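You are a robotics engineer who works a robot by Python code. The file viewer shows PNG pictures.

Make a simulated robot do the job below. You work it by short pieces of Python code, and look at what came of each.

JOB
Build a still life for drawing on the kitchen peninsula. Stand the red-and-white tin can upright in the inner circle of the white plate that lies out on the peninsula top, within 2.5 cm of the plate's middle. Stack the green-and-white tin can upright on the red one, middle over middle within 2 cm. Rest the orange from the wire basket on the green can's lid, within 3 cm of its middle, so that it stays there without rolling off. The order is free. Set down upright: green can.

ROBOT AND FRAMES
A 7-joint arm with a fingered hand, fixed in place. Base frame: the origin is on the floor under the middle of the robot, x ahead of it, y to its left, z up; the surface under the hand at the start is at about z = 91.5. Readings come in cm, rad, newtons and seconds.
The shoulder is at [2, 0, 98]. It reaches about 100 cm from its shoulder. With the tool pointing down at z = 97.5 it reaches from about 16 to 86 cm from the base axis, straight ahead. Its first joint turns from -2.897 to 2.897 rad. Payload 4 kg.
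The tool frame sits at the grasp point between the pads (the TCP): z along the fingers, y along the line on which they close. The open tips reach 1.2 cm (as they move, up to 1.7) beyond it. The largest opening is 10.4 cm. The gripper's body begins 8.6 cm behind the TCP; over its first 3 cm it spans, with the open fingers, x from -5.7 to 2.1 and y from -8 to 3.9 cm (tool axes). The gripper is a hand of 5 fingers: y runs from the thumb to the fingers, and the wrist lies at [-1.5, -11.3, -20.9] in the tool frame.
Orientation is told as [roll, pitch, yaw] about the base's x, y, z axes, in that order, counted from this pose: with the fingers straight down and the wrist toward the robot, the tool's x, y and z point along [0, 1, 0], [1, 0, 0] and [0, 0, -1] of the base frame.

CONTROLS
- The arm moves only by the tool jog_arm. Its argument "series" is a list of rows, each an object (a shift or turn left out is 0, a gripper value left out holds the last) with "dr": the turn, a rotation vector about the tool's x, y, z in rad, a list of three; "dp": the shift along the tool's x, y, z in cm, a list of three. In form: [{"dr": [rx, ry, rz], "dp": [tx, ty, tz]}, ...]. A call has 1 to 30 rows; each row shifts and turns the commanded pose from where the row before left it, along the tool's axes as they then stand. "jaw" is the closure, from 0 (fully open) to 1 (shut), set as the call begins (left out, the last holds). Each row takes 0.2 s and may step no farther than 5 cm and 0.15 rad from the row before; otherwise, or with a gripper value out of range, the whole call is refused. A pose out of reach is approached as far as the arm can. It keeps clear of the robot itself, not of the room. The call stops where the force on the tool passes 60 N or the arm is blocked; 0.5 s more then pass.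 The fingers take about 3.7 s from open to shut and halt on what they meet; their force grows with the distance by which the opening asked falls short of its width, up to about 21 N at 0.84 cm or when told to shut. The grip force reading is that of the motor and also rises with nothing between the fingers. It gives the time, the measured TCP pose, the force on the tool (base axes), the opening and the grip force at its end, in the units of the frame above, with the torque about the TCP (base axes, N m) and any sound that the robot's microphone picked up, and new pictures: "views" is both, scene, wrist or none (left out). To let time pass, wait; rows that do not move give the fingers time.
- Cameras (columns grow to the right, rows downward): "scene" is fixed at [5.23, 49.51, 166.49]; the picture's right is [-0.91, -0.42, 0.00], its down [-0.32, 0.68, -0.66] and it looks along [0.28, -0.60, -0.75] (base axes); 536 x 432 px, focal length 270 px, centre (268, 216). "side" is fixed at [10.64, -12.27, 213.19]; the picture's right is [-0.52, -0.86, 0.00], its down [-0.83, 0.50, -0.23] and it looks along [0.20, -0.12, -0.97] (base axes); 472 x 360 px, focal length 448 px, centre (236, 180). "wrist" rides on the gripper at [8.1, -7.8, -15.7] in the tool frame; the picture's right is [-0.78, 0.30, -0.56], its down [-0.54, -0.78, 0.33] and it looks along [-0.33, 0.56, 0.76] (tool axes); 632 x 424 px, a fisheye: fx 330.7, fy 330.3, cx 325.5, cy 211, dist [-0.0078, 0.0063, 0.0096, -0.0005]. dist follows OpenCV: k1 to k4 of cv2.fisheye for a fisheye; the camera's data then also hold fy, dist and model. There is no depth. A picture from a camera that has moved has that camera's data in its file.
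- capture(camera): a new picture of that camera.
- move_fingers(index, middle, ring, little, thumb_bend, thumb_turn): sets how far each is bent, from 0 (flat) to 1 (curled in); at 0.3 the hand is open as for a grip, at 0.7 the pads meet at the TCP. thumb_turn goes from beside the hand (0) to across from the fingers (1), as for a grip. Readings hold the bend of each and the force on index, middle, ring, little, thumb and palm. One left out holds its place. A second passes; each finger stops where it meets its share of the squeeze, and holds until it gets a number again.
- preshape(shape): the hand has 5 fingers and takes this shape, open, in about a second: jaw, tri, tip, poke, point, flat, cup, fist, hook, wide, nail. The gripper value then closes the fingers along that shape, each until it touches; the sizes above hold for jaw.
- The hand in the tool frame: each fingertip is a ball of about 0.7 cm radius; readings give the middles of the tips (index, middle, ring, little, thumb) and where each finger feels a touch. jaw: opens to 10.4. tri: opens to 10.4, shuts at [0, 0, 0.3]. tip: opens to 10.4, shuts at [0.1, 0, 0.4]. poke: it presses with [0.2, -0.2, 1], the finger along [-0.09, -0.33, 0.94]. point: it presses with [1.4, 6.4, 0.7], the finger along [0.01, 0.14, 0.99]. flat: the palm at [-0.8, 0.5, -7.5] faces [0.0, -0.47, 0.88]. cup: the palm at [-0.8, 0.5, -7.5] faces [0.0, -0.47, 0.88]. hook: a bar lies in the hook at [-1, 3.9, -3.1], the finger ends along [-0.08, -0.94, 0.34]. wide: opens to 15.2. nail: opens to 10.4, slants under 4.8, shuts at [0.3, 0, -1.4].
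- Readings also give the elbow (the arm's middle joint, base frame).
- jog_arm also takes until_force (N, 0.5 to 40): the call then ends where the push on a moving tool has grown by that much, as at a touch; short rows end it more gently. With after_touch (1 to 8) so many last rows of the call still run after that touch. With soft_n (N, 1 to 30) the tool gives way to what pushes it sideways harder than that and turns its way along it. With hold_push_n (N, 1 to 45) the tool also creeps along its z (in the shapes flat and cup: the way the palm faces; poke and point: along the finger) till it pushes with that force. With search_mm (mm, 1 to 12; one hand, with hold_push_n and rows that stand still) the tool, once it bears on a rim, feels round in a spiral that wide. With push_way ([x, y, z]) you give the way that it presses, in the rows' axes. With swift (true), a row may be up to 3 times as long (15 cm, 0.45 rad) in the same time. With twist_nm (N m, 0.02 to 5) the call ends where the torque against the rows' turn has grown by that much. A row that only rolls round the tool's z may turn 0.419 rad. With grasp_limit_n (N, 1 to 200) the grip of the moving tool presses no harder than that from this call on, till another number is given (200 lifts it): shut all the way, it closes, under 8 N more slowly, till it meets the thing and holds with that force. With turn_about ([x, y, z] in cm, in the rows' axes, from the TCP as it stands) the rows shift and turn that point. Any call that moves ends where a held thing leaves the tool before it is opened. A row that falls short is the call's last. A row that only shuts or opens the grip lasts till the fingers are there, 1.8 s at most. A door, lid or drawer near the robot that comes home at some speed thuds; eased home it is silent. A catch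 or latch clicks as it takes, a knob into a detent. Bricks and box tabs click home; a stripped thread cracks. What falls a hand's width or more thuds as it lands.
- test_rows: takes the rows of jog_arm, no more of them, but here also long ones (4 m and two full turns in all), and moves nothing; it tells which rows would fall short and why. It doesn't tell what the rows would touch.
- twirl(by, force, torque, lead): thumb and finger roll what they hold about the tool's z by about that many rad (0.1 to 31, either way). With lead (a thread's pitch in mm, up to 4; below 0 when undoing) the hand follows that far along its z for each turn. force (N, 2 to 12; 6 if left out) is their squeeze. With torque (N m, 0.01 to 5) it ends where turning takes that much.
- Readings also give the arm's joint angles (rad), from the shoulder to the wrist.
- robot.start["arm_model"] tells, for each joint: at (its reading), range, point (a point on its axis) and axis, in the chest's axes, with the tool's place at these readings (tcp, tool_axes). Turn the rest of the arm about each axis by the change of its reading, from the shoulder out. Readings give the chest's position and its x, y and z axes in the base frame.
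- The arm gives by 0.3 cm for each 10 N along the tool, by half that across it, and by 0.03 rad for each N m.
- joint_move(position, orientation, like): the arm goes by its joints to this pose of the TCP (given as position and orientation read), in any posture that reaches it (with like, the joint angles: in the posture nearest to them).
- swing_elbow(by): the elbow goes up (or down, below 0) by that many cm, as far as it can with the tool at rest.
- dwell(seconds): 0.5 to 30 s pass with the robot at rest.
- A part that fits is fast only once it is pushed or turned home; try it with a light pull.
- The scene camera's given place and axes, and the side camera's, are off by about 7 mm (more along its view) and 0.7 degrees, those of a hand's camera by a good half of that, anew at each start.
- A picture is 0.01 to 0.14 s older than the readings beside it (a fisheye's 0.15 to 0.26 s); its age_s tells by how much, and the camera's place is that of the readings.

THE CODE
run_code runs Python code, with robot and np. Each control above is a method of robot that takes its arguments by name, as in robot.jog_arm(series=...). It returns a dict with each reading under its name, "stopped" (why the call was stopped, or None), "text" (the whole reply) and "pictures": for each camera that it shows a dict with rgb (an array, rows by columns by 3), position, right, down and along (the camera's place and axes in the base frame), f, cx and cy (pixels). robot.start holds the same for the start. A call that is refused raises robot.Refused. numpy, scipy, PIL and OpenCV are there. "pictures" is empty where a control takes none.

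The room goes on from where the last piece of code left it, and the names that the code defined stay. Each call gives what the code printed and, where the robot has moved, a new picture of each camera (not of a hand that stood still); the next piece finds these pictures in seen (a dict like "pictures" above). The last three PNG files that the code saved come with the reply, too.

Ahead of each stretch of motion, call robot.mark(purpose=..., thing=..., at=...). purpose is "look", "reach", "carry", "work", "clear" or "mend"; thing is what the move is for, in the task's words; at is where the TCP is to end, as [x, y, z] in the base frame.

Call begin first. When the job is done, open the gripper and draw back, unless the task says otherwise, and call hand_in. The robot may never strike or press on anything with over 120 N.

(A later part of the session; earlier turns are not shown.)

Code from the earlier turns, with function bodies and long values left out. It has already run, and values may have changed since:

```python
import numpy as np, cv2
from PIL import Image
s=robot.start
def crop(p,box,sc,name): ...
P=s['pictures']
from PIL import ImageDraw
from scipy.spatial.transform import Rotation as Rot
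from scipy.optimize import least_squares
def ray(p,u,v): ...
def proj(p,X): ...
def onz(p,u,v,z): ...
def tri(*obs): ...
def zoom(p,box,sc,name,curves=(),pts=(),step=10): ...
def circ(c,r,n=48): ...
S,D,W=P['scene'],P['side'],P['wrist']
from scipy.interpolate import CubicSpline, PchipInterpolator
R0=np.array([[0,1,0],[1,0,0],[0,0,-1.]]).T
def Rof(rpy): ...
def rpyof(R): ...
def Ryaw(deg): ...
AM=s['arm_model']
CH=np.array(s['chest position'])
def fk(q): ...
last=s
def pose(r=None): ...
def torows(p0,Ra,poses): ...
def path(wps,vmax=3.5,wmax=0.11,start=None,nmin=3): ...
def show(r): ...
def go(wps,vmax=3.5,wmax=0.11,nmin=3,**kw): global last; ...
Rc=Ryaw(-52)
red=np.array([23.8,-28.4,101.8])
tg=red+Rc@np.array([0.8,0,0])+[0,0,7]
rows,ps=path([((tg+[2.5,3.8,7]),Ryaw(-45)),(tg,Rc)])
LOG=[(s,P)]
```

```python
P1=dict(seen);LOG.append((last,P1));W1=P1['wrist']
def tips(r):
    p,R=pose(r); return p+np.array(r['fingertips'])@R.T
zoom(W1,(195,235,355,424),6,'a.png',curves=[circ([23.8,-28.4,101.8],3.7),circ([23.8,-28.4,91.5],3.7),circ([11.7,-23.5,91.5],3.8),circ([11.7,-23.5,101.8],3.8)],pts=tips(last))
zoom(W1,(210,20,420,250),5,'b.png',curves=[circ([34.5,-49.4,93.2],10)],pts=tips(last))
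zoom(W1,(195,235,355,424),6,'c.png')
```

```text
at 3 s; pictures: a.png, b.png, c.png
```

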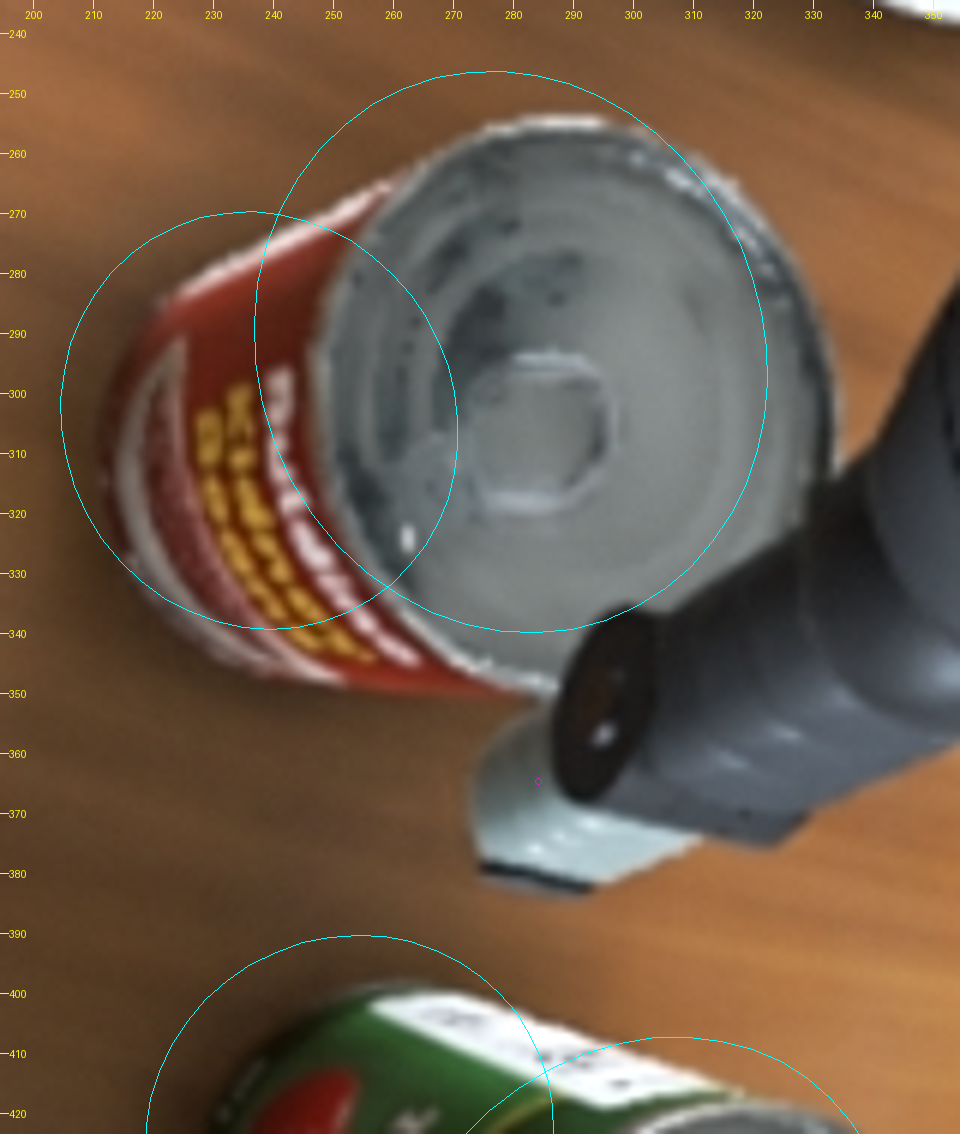

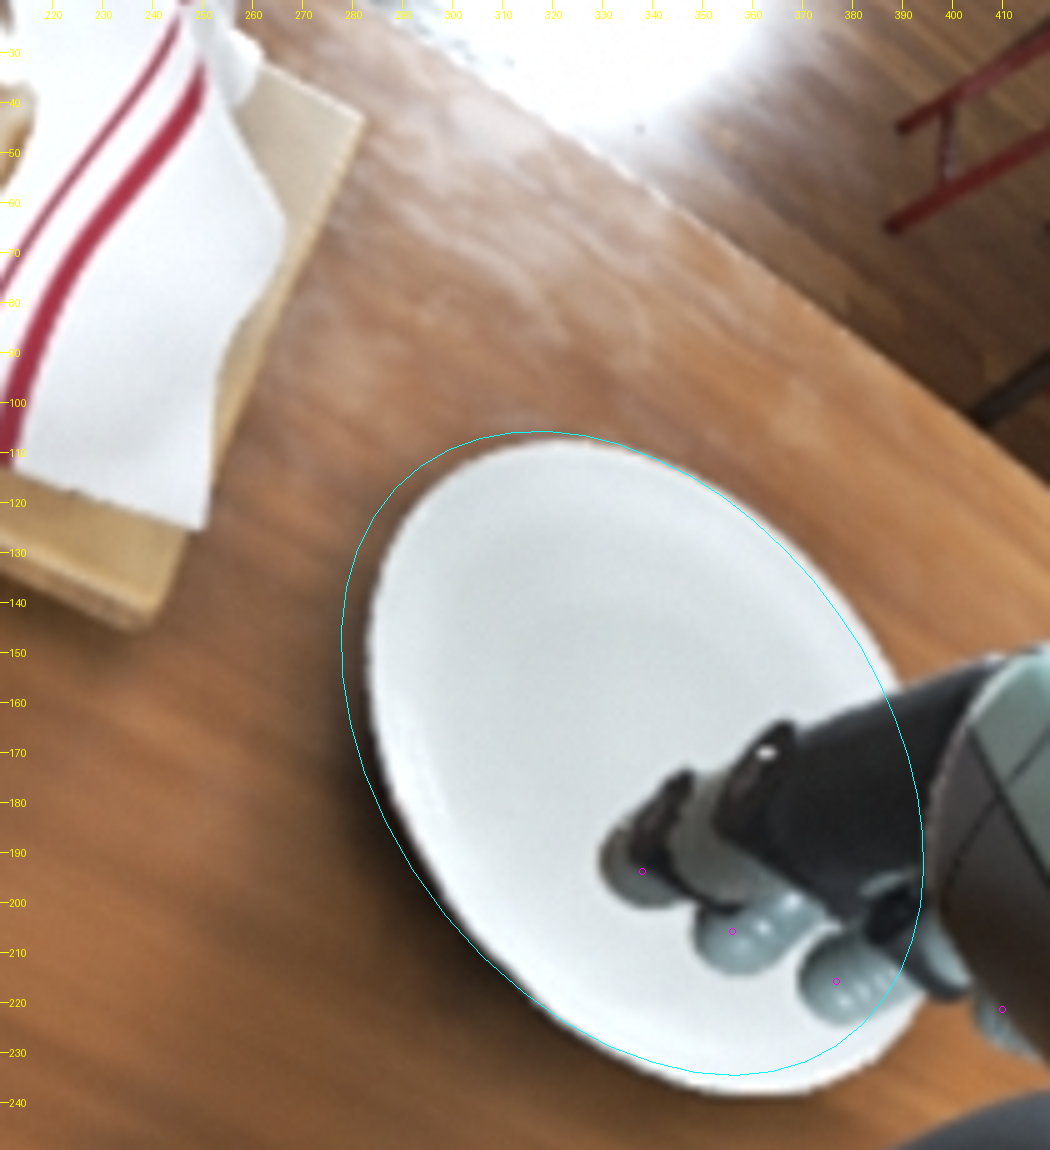

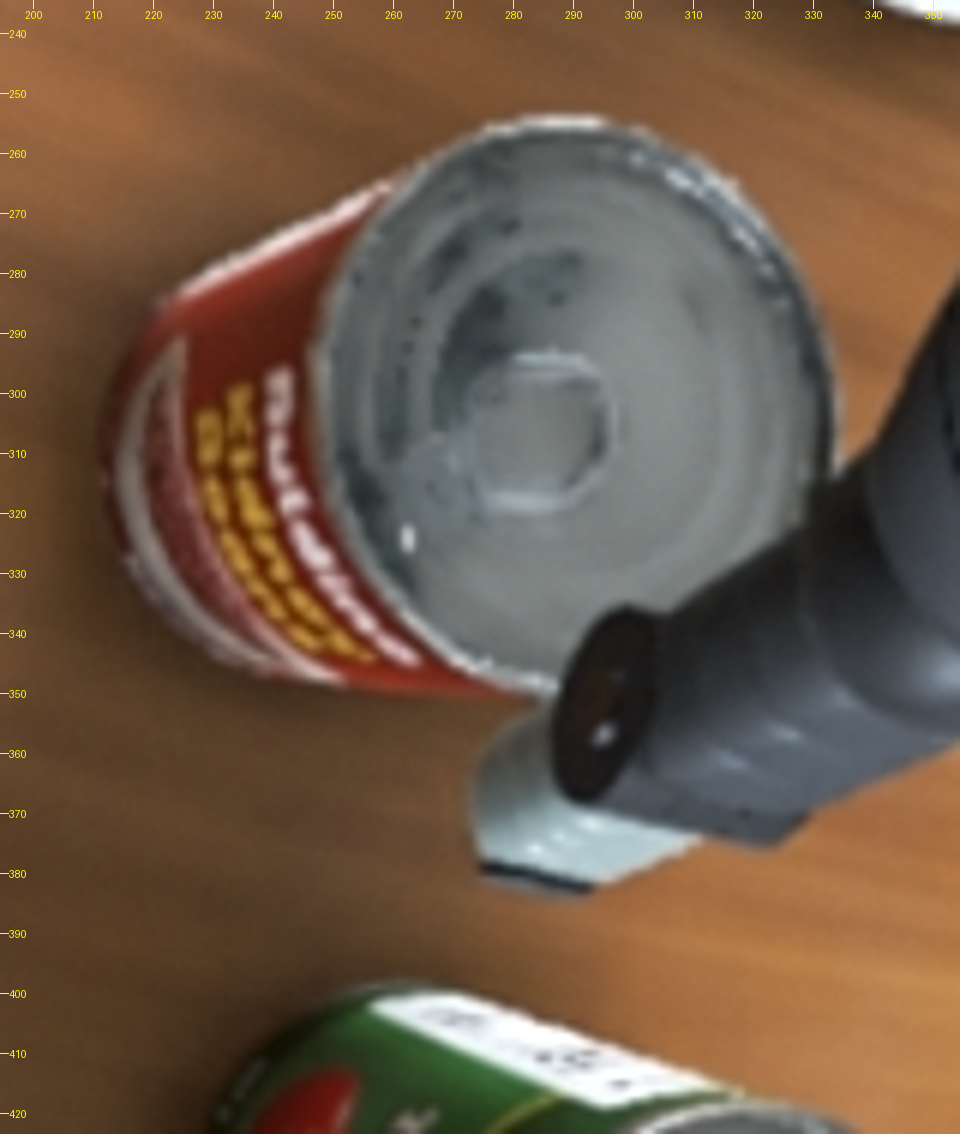

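```python
S1,D1=P1['scene'],P1['side']
def mosaic(items,name,h=14,sc=11,cols=4):
    ims=[]
    for lab,p,u,v in items:
        box=(int(u)-h,int(v)-h,int(u)+h,int(v)+h)
        zoom(p,box,sc,'/tmp/_t.bmp',step=5); im=Image.open('/tmp/_t.bmp').copy()
        d=ImageDraw.Draw(im); x,y=(u+.5-box[0])*sc,(v+.5-box[1])*sc
        d.ellipse([x-3,y-3,x+3,y+3],outline='magenta'); d.text((40,im.height-14),f'{lab} {u},{v}',fill='cyan'); ims.append(im)
    w=ims[0].width+4; M=Image.new('RGB',(w*cols,w*((len(ims)+cols-1)//cols)))
    for i,im in enumerate(ims): M.paste(im,((i%cols)*w,(i//cols)*w))
    M.save(name)
mosaic([('clothR S',S1,271.5,163),('clothR D',D1,254,138),('clothR W1',W1,250,125.5),('clothR W',W,378,372),
('clothL S',S1,222.5,190),('clothL D',D1,164,147.5),('clothL W1',W1,46,93),('clothL W',W,290,265),
('corner S',S1,227.5,257),('corner D',D1,117,242.5),('corner W',W,103,276.5),('boardL W1',W1,1,37),
('boardFR D',D1,264.5,76.5),('boardFR W1',W1,282,43),('thumb S',S,251,151),('index S',S,212.5,143)],'a.png')
mosaic([('cm S',S1,162.5,163),('cm D',D1,119,54),('cm W',W,353,142),('cm2 W',W,377.5,118),('cm2 S',S1,144.5,149.5),('cm2 D',D1,110,13),
('boardN S',S1,272,166),('boardN D',D1,252,146.5),('boardN W1',W1,240,141),('boardN W',W,366,377),('thumb W',W,284,367),('index W',W,338,193)],'b.png')
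zoom(D1,(0,0,200,215),6,'c.png')
```

```text
at 3 s; pictures: a.png, b.png, c.png
```

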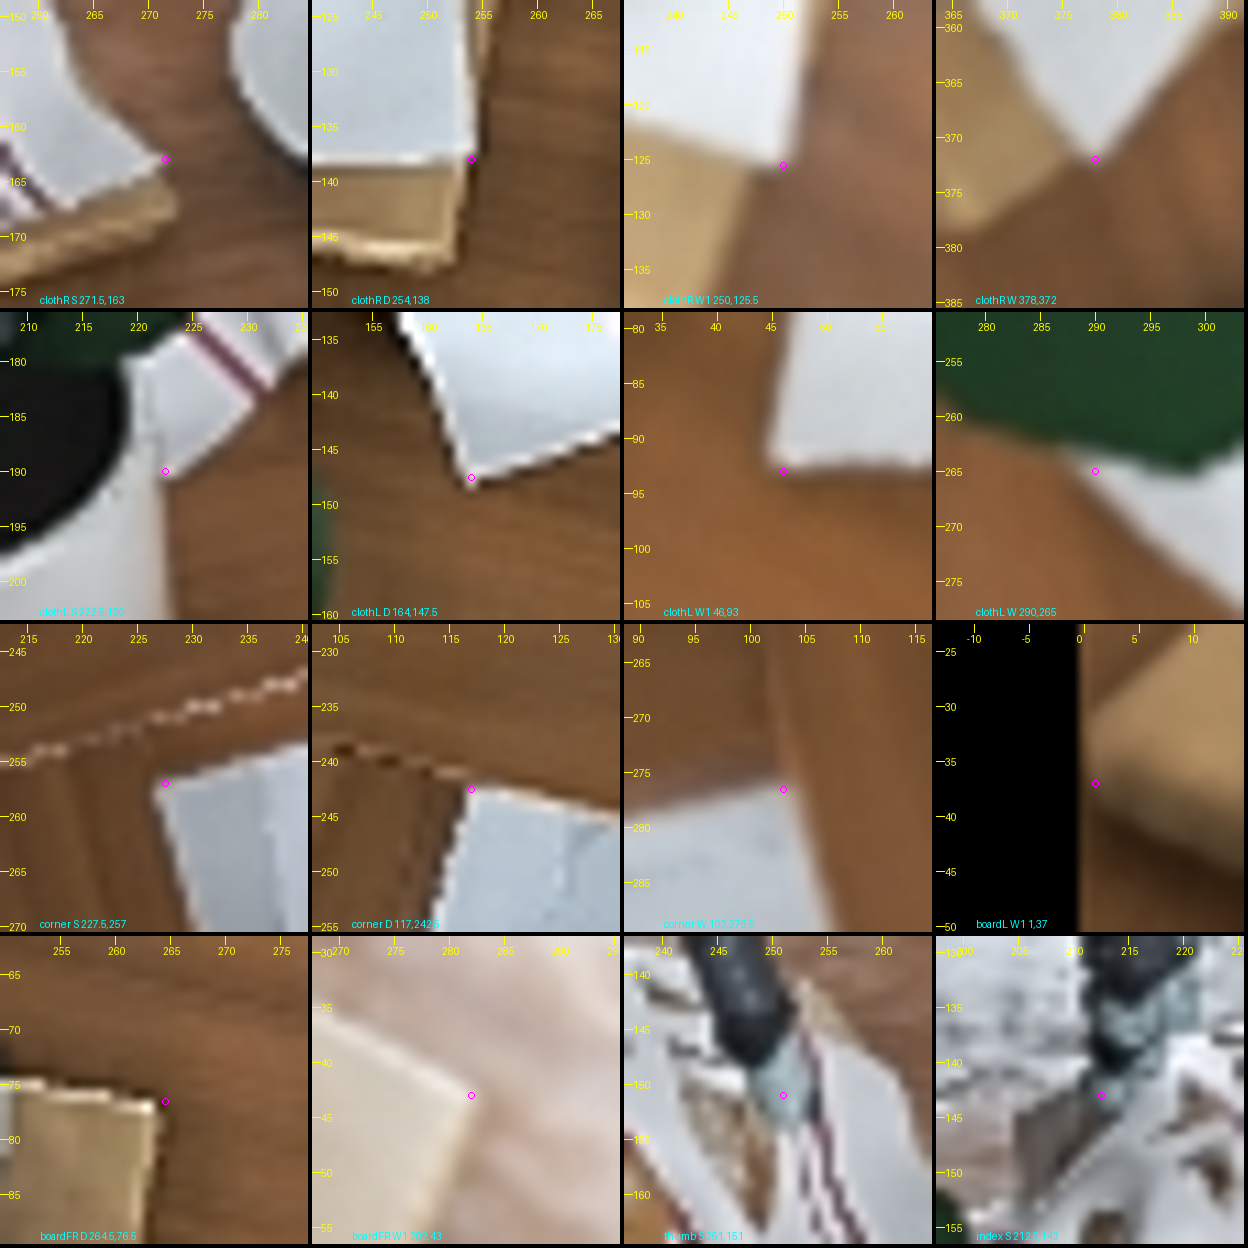

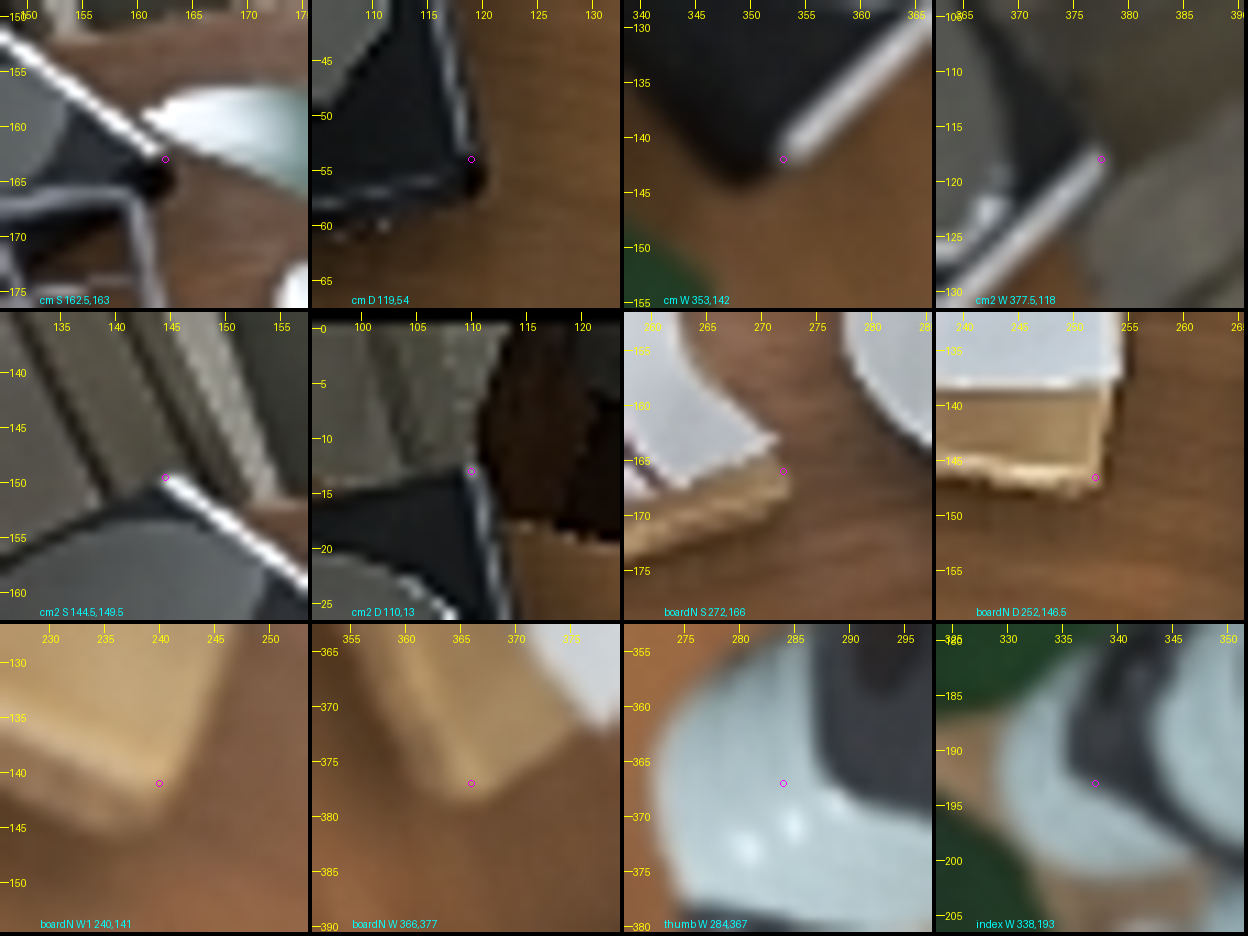

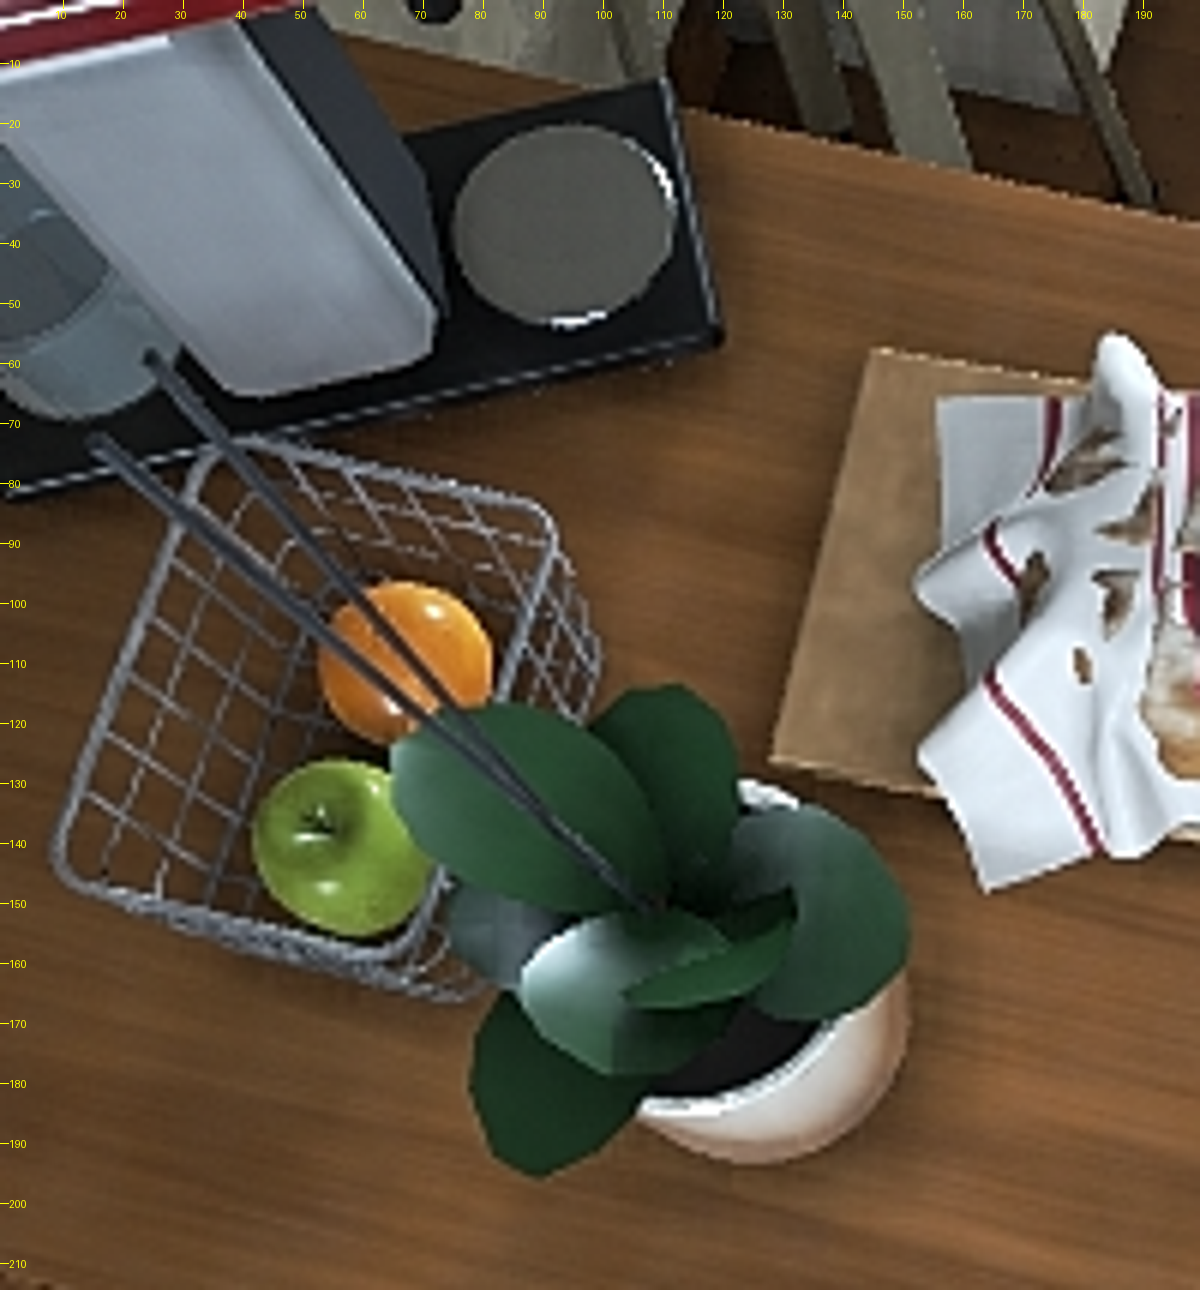

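```python
def kind(p): return 'W' if p.get('model')=='fisheye' else ('S' if p['f']<300 else 'D')
def adj(p,c):
    M=np.c_[p['right'],p['down'],p['along']]
    M2=M@Rot.from_rotvec(c[3:]).as_matrix()
    q=dict(p);q['position']=p['position']+M@c[:3];q['right'],q['down'],q['along']=M2.T;return q
PTS={'clothR':[(S1,271.5,163),(D1,254.3,138.3),(W1,250.3,126),(W,378,372.5)],
'clothL':[(D1,164,148.3),(W1,44.5,92.8)],
'boardFR':[(D1,263.7,76.7),(W1,282,43)],
'cm':[(S1,162,162.7),(D1,118.8,54.5),(W,353.3,141.7)],
'cm2':[(S1,144.5,149.5),(D1,110,13),(W,377.5,118)],
'boardN':[(S1,272,166.3),(D1,252,146.5),(W1,240,141.5),(W,366,377.5)],
'stem':[(S,142,207.5),(D,52.8,137.3),(W,220,99)],
'apple':[(S,146.5,213.3),(D,57,140.7),(W,216,105.5)],
'tab':[(S,308.5,173.5),(D,262.5,210.7),(W1,283.5,306.5)],
'leaf':[(S,160.5,159),(D,65,125),(W,292,74)]}
CIR={'redT':[(W1,[(246.3,296),(249.5,280),(259,265.5),(272,256.5),(288,253.7),(303,257),(318,267),(329,283),(334.5,301),(250,320),(258,335),(270,345.5),(284,350.3)]),
             (D,[(250,209),(279.6,209),(265.5,194.3),(264,223.8),(254.5,198.8),(275.3,219.3)]),(S,[(299.3,171.5),(319.7,174),(310,179.2),(308.5,166)])],
'redB':[(W1,[(211,310),(213,298),(218,288),(213,323),(219,334),(228,342.5),(238,347)]),(S,[(306.5,198.6),(300,196.3)])],
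'grnT':[(D,[(258.3,261),(289.2,261),(274,245.3),(273.5,276)]),(S,[(326.8,189),(348.4,192),(339,198.8),(336,182.5)])],
'grnB':[(S,[(333.5,218.7),(326,215.5),(339,216.7)]),(W1,[(229.5,420),(236,410),(246,402.5)])],
'plate':[(W1,[(283,150),(285.5,130),(297,114.5),(320,107.3),(345,113),(368,129),(385,151),(288,180),(300,204),(320,224),(345,236.5),(365,238.5),(385,231)]),
         (D,[(270.5,142),(342,145),(305,109.4),(307.5,178.2)]),(S,[(277.4,153),(322.3,156),(298,141),(298,167.8)]),(W,[(412,380.5),(440,415),(375,415)])]}
KNOWN=[(S,251,151,tips(s)[4],1.2),(W,284,366,tips(s)[4],2.0),(W,338,193,tips(s)[0],1.0),(W,357,206,tips(s)[1],1.0),(W,377.5,216,tips(s)[2],1.0)]
ZT=(91.5,0.3)
def BA():
    global CAM,SOL
    names=list(PTS); x0=list(np.zeros(18))
    for n in names: x0+=list(tri(*PTS[n])[0])
    x0+=[23,-28.4,102,3.7, 11,-23.5,102,3.8, 34,-49.5,93,10, 91.5]
    def res(x):
        C={'S':x[0:6],'D':x[6:12],'W':x[12:18]};out=[]
        cache={}
        def A(p):
            if id(p) not in cache: cache[id(p)]=adj(p,C[kind(p)])
            return cache[id(p)]
        for k,sg in (('S',1),('D',1),('W',.55)):
            out+=list(C[k][:3]/(np.array([.45,.45,.8])*sg))+list(C[k][3:]/(.008*sg))
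        for i,n in enumerate(names):
            for p,u,v in PTS[n]: out+=list((proj(A(p),x[18+3*i:21+3*i])[0]-[u,v])/(.5 if kind(p)!='W' else .9))
        g=x[-13:]
        cs={'redT':(g[0],g[1],g[2],g[3]),'redB':(g[0],g[1],g[12],g[3]),'grnT':(g[4],g[5],g[6],g[7]),'grnB':(g[4],g[5],g[12],g[7]),'plate':g[8:12]}
        for n,c in cs.items():
            for p,uv in CIR[n]:
                q=A(p)
                for u,v in uv:
                    X=onz(q,u,v,c[2]);dist=np.linalg.norm(X-q['position'])
                    out.append((np.hypot(X[0]-c[0],X[1]-c[1])-c[3])/(dist/q['f'])/1.0)
        for p,u,v,X,sg in KNOWN: out+=list((proj(A(p),X)[0]-[u,v])/sg)
        out.append((g[12]-ZT[0])/ZT[1])
        return np.array(out)
    o=least_squares(res,x0,loss='soft_l1');x=o.x
    CAM={'S':x[0:6],'D':x[6:12],'W':x[12:18]};SOL=x
    sd=np.sqrt(np.diag(np.linalg.inv(o.jac.T@o.jac)))
    print({k:v.round(3).tolist() for k,v in CAM.items()});print('rms',np.sqrt((o.fun**2).mean()),np.abs(o.fun).max())
    for i,n in enumerate(names): print(n,x[18+3*i:21+3*i].round(2))
    print(x[-13:].round(2),sd[-13:].round(2))
BA()
def cal(p): return adj(p,CAM[kind(p)])
```

```text
{'S': [0.484, -0.128, -0.546, 0.001, 0.012, -0.005], 'D': [0.059, 0.075, -0.444, -0.002, 0.004, 0.005], 'W': [0.153, 0.165, -0.001, -0.004, 0.001, 0.008]}
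rms 0.6416010969955356 3.400977543153453
clothR [ 42.27 -38.09  93.3 ]
clothL [ 53.39 -14.83  91.95]
boardFR [ 56.98 -50.47  93.03]
cm [ 84.96 -17.62  93.65]
cm2 [ 98.57 -21.88  93.47]
boardN [ 40.85 -36.36  92.5 ]
stem [69.67  9.41 98.03]
apple [69.45  9.32 95.5 ]
tab [ 22.59 -27.75 102.23]
leaf [ 61.33   2.26 116.65]
[ 22.54 -28.62 102.29   3.83  10.49 -23.51 102.2    3.78  33.36 -49.69
  93.51  10.12  91.94] [0.06 0.2  0.31 0.05 0.15 0.22 0.5  0.11 0.14 0.42 0.41 0.11 0.38]
at 3 s; pictures: none, as the robot has not moved
```

```python
def rectify(p,O,U,V,ur,vr,sc,name,grid=2):
    us=np.arange(ur[0],ur[1],1/sc);vs=np.arange(vr[0],vr[1],1/sc)
    X=O+us[None,:,None]*U+vs[:,None,None]*V
    uv=proj(p,X.reshape(-1,3)).reshape(len(vs),len(us),2).astype(np.float32)
    im=Image.fromarray(cv2.remap(p['rgb'],uv[...,0],uv[...,1],cv2.INTER_CUBIC));d=ImageDraw.Draw(im)
    for u in range(int(np.ceil(ur[0]/grid))*grid,int(ur[1]),grid):
        d.text(((u-ur[0])*sc-4,0),str(u),fill='yellow')
        for v in range(int(np.ceil(vr[0]/grid))*grid,int(vr[1]),grid):
            x,y=(u-ur[0])*sc,(v-vr[0])*sc;d.ellipse([x-1,y-1,x+1,y+1],fill='yellow');d.text((0,y-5),str(v),fill='yellow')
    im.save(name);return im
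p0,Ra=pose(s)
rectify(cal(S),p0,Ra[:,1],Ra[:,2],(-24,12),(-30,5),28,'a.png')
zoom(S,(200,30,490,300),4,'b.png',step=20)
zoom(D1,(190,160,320,360),6,'c.png')
```

```text
at 3 s; pictures: a.png, b.png, c.png
```

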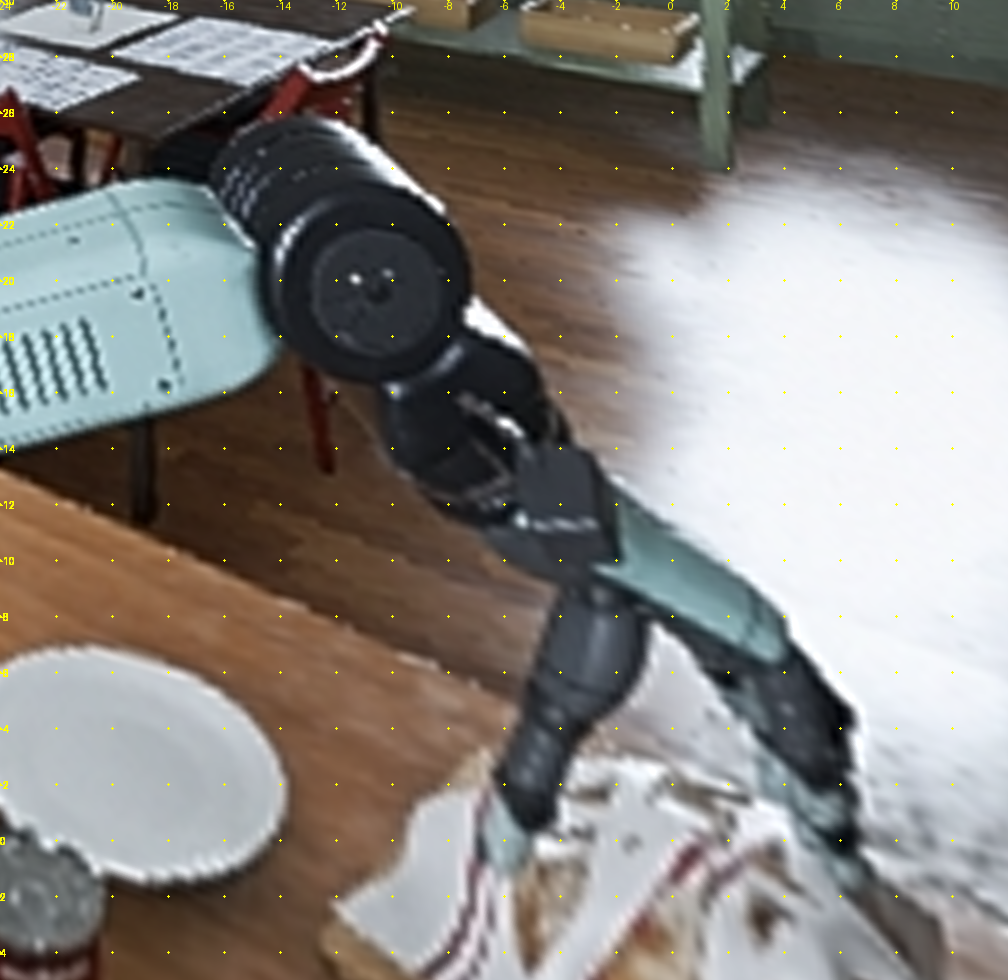

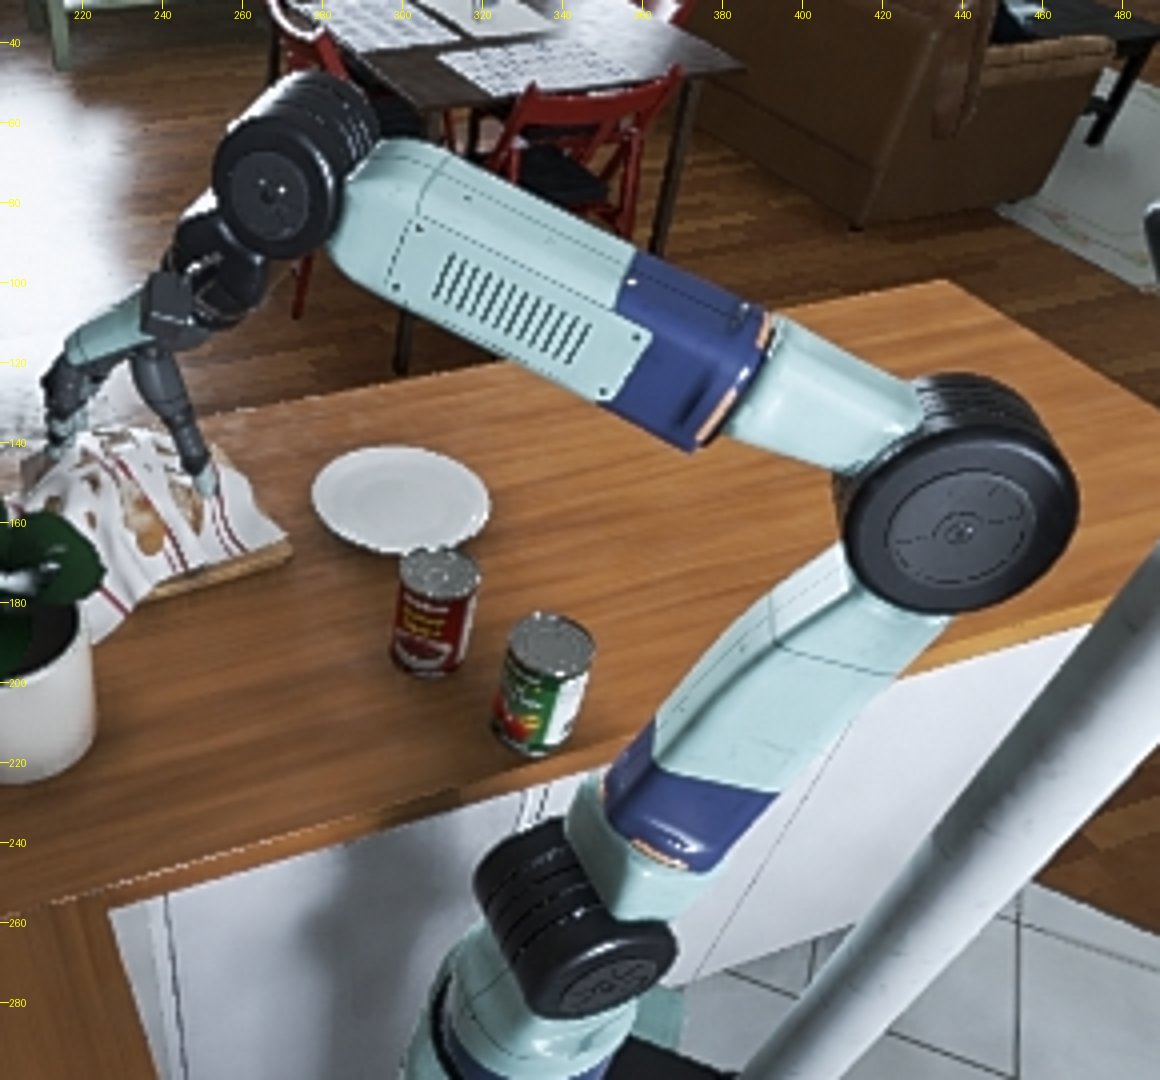

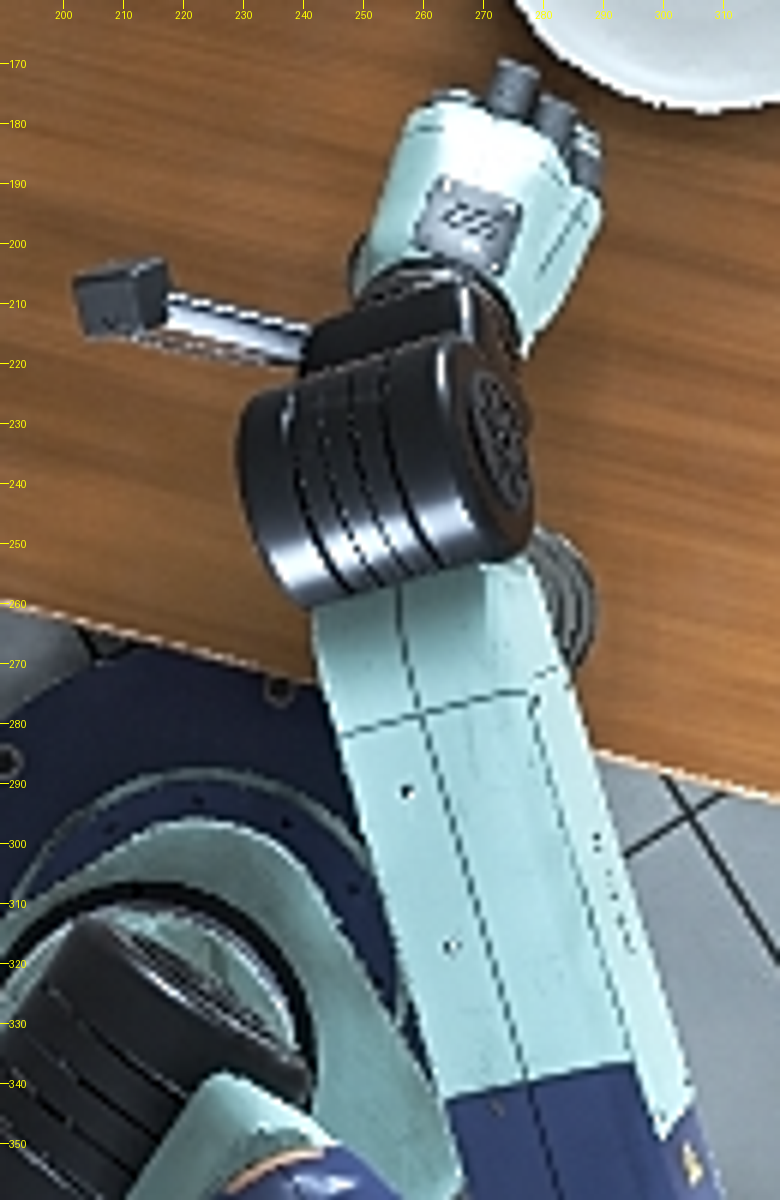

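```python
red=np.array([22.54,-28.62,102.2])
tg=red+Rc@np.array([0.55,0,0])+[0,0,-1.8]
robot.mark(purpose='reach',thing='red-and-white tin can',at=[float(x) for x in tg])
r=go([(tg+[0.1,0.05,4],Rc),(tg,Rc)],vmax=1.6,views='wrist')
Wopen=r['pictures']['wrist']
if r['stopped'] is None and max(r['finger forces'])<1 and abs(r['ft_force'][2])<3:
    last=robot.move_fingers(index=.7,middle=.7,ring=.7,thumb_bend=.7);print(last['text'])
zoom(cal(Wopen),(200,130,440,400),4,'a.png',curves=[circ(red,3.8),circ([red[0],red[1],91.8],3.8)],step=20)
```

```text
t: 5.4
position: [22.94, -28.37, 100.43]
orientation: [-0.005, -0.007, -0.91]
ft_force: [-0.1, 0.1, -0.7]
moment: [0.02, -0.02, -0.02]
opening: 10.37
grasp_force: 0.1
shape: jaw
bend: [0.3, 0.3, 0.3, 0.3, 0.3, 0.97]
finger forces: [0.1, 0.1, 0.0, 0.1, 0.0, 0.0]
fingertips: [[0.54, 5.73, 0.34], [-1.14, 5.89, 0.43], [-2.76, 5.89, -0.02], [-4.28, 5.63, -1.94], [0.09, -5.94, 0.23]]
joint angles: [-0.44, -0.764, -0.913, 2.232, -1.059, 0.981, 0.84]
elbow: [-21.67, -11.36, 125.63]
joints allow a turn about the tool's z of: [0.0, -3.665]
chest position: [-0.05, 0.0, 97.97]
chest axes: [[1.0, 0.0, 0.0], [0.0, 1.0, 0.0], [0.0, 0.0, 1.0]]
t: 6.8
position: [22.93, -28.37, 100.43]
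orientation: [-0.005, -0.007, -0.91]
ft_force: [-0.6, 0.6, -0.7]
mean force: [-0.21, 0.22, 0.0]
moment: [-0.01, 0.03, -0.01]
opening: 1.14
grasp_force: 0.1
shape: fingers
bend: [0.59, 0.56, 0.61, 0.3, 0.71, 0.99]
finger forces: [0.0, 0.1, 0.1, 0.1, 0.0, 0.0]
fingertips: [[0.64, 1.72, 0.58], [-1.18, 2.32, 0.68], [-2.72, 1.78, 0.16], [-4.4, 5.7, -1.91], [0.61, -0.9, 0.26]]
joint angles: [-0.44, -0.766, -0.913, 2.232, -1.059, 0.981, 0.84]
elbow: [-21.67, -11.36, 125.63]
chest position: [-0.05, 0.0, 97.97]
chest axes: [[1.0, 0.0, 0.0], [0.0, 1.0, 0.0], [0.0, 0.0, 1.0]]
at 7 s; pictures: scene, wrist, side, a.png
```

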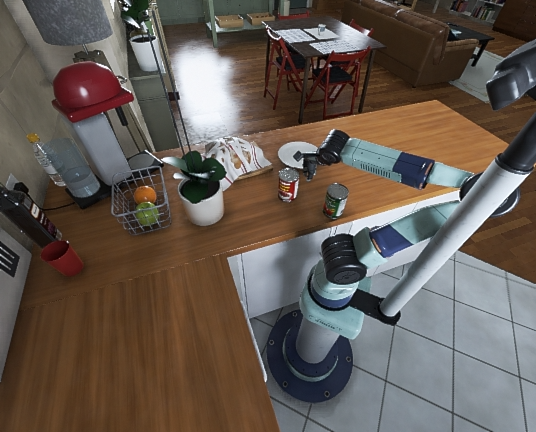

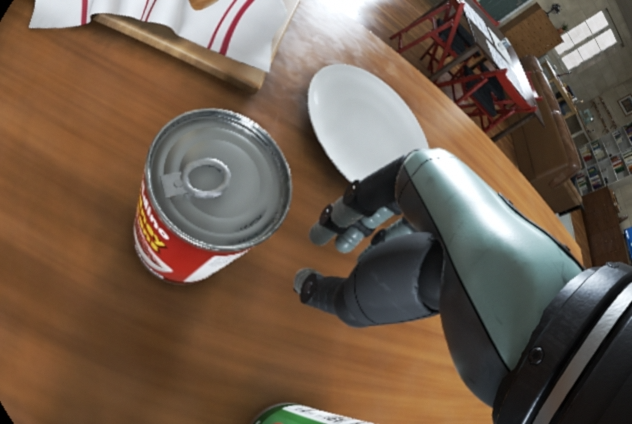

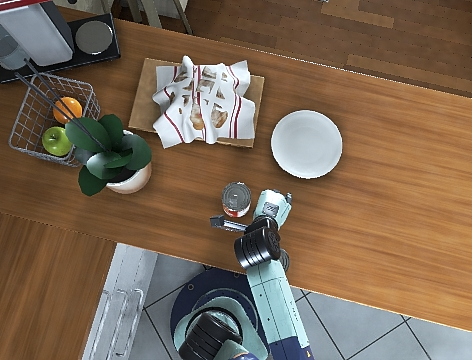

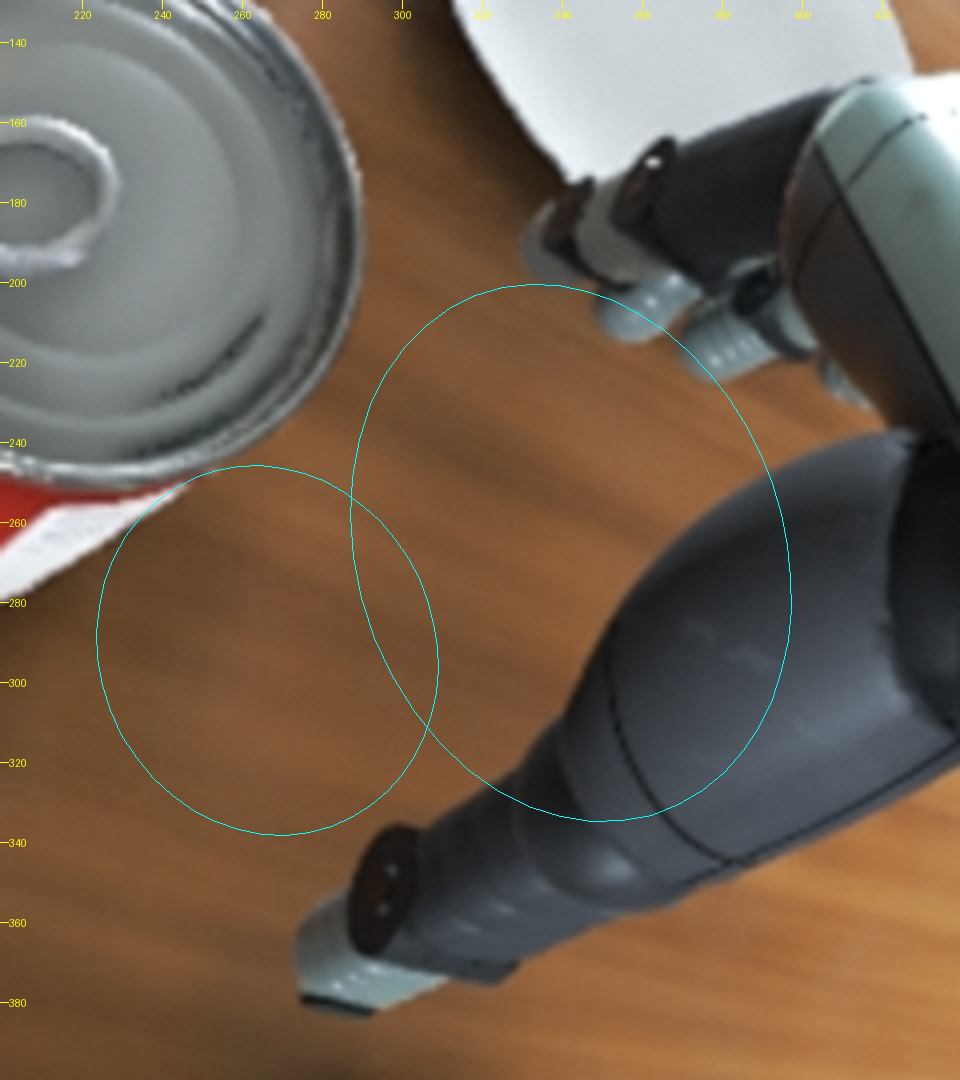

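```python
P2=dict(seen);LOG.append((last,P2));W2,S2,D2=P2['wrist'],P2['scene'],P2['side']
X=tri((cal(W2),219,180),(cal(D2),236,195.5),(cal(S2),289,174.5));print(X)
c=X[0]
zoom(cal(W2),(120,90,320,300),5,'a.png',curves=[circ(c,3.8),circ([c[0],c[1],91.7],3.8)])
zoom(cal(W2),(220,50,450,424),3,'b.png',curves=[circ([33.36,-49.69,93.5],10.12),circ([10.49,-23.51,91.9],3.78),circ([10.49,-23.51,102.2],3.78)],step=20)
df=np.abs(D2['rgb'].astype(int)-D['rgb']).astype(np.uint8);df2=np.abs(S2['rgb'].astype(int)-S['rgb']).astype(np.uint8)
M=np.zeros((432,1008,3),np.uint8);M[:360,:472]=df;M[:,472:]=df2;Image.fromarray(M).save('c.png')
print(np.abs(W2['rgb'][90:300,120:300].astype(int)-Wopen['rgb'][90:300,120:300]).mean())
```

```text
(array([ 29.2 , -24.02, 102.13]), [0.27, 0.22, 0.22])
7.97094356261023
at 7 s; pictures: a.png, b.png, c.png
```

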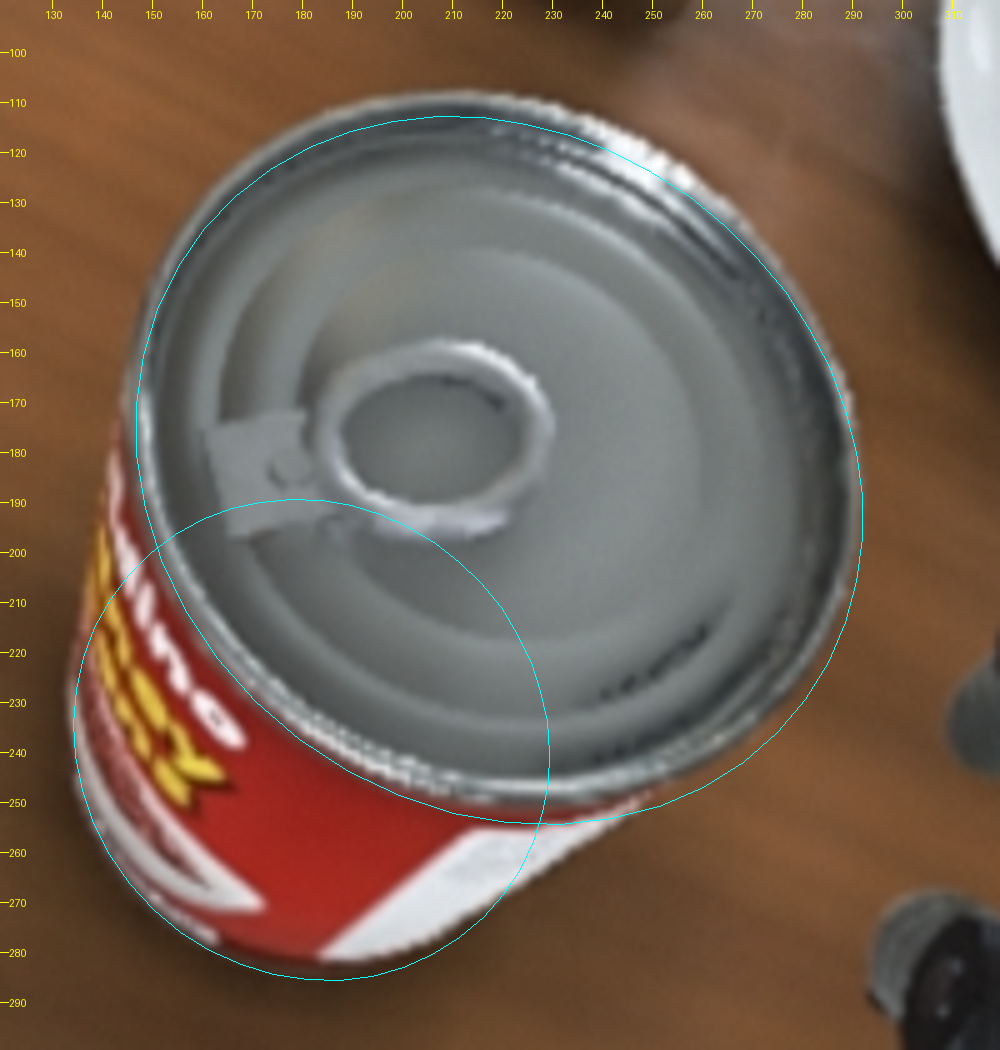

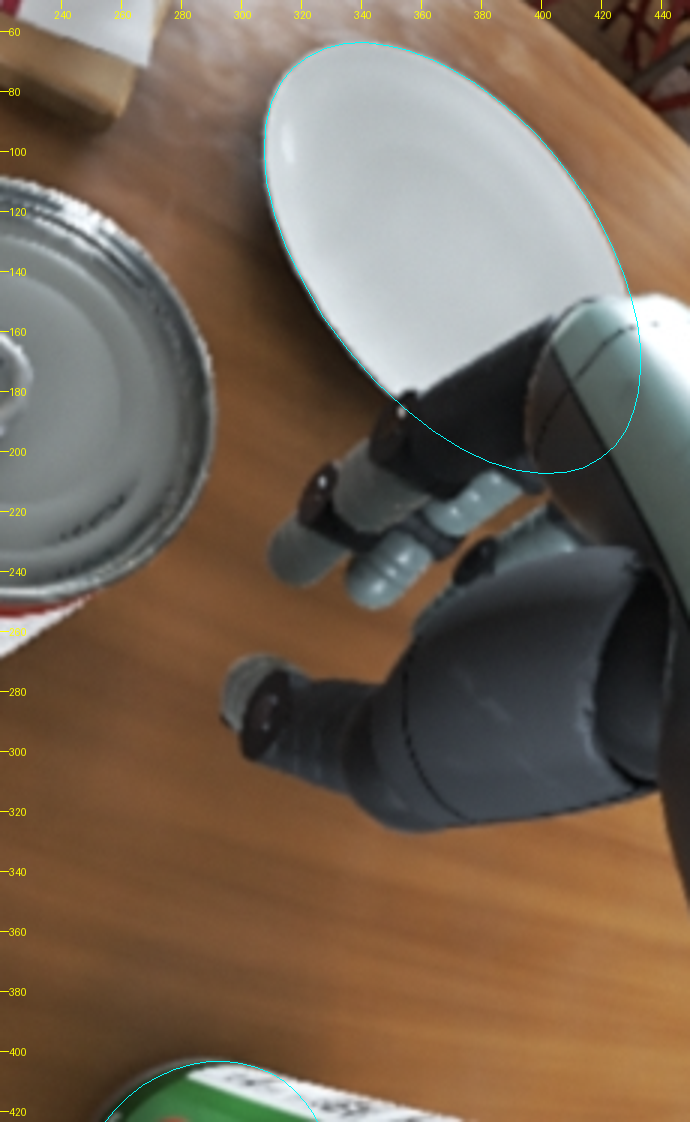

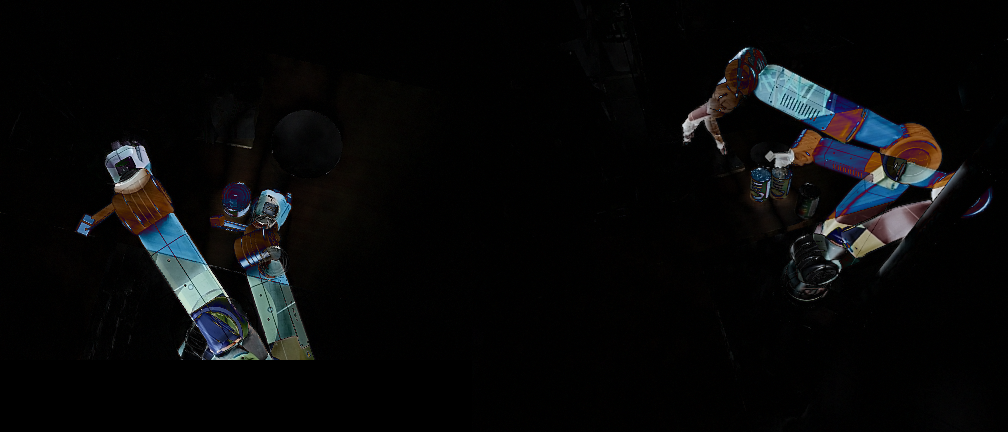

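```python
def fitcirc(obs,x0,fix=None):
    def res(x):
        out=[]
        for q,uv in obs:
            for u,v in uv:
                X=onz(q,u,v,x[2]);out.append((np.hypot(X[0]-x[0],X[1]-x[1])-x[3])/(np.linalg.norm(X-q['position'])/q['f']))
        for i,(m,sg) in (fix or {}).items(): out.append((x[i]-m)/sg)
        return out
    o=least_squares(res,x0);return o.x.round(2),round(float(np.sqrt((o.fun**2).mean())),2)
e=[(144,172),(150,145),(165,124),(187,111),(210,107.7),(235,112),(260,127),(280,150),(290.5,180),(289,205),(278,228),(258,244),(228,250.7),(200,246.5),(172,230),(152,203)]
print(fitcirc([(cal(W2),e)],[29.3,-24,102.2,3.8]))
c,_=fitcirc([(cal(W2),e)],[29.3,-24,102.2,3.8],{2:(102.2,.2)});print(c,_)
red=np.array([c[0],c[1],102.2])
tg=red+Rc@np.array([0.55,0,0])+[0,0,-1.8]
robot.mark(purpose='mend',thing='red-and-white tin can',at=[float(x) for x in tg])
p,_=pose()
r=go([(p+[0.3,0.2,4],Rc),((p+tg)/2+[0,0,5.5],Rc),(tg+[0,0,4.5],Rc)],vmax=1.0,jaw=0)
```

```text
(array([ 2.4590e+01, -1.7160e+01,  1.1568e+02,  1.0000e-01]), 0.47)
[ 29.42 -24.   102.2    3.85] 0.45
t: 10.4
position: [29.9, -23.83, 104.74]
orientation: [-0.003, 0.003, -0.912]
ft_force: [0.0, -1.1, -0.4]
moment: [0.0, 0.0, 0.01]
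opening: 9.9
grasp_force: 0.1
shape: jaw
bend: [0.3, 0.3, 0.3, 0.3, 0.33, 0.97]
finger forces: [0.1, 0.0, 0.0, 0.0, 0.0, 0.0]
fingertips: [[0.57, 5.81, 0.32], [-1.06, 5.91, 0.37], [-2.75, 5.9, 0.09], [-4.32, 5.72, -1.85], [-0.04, -6.01, 0.21]]
joint angles: [-0.559, -0.581, -0.819, 2.108, -0.93, 1.044, 0.955]
elbow: [-15.64, -11.25, 129.69]
joints allow a turn about the tool's z of: [0.0, -3.491]
chest position: [-0.05, 0.0, 97.97]
chest axes: [[1.0, 0.0, 0.0], [0.0, 1.0, 0.0], [0.0, 0.0, 1.0]]
at 10 s; pictures: scene, wrist, side
```

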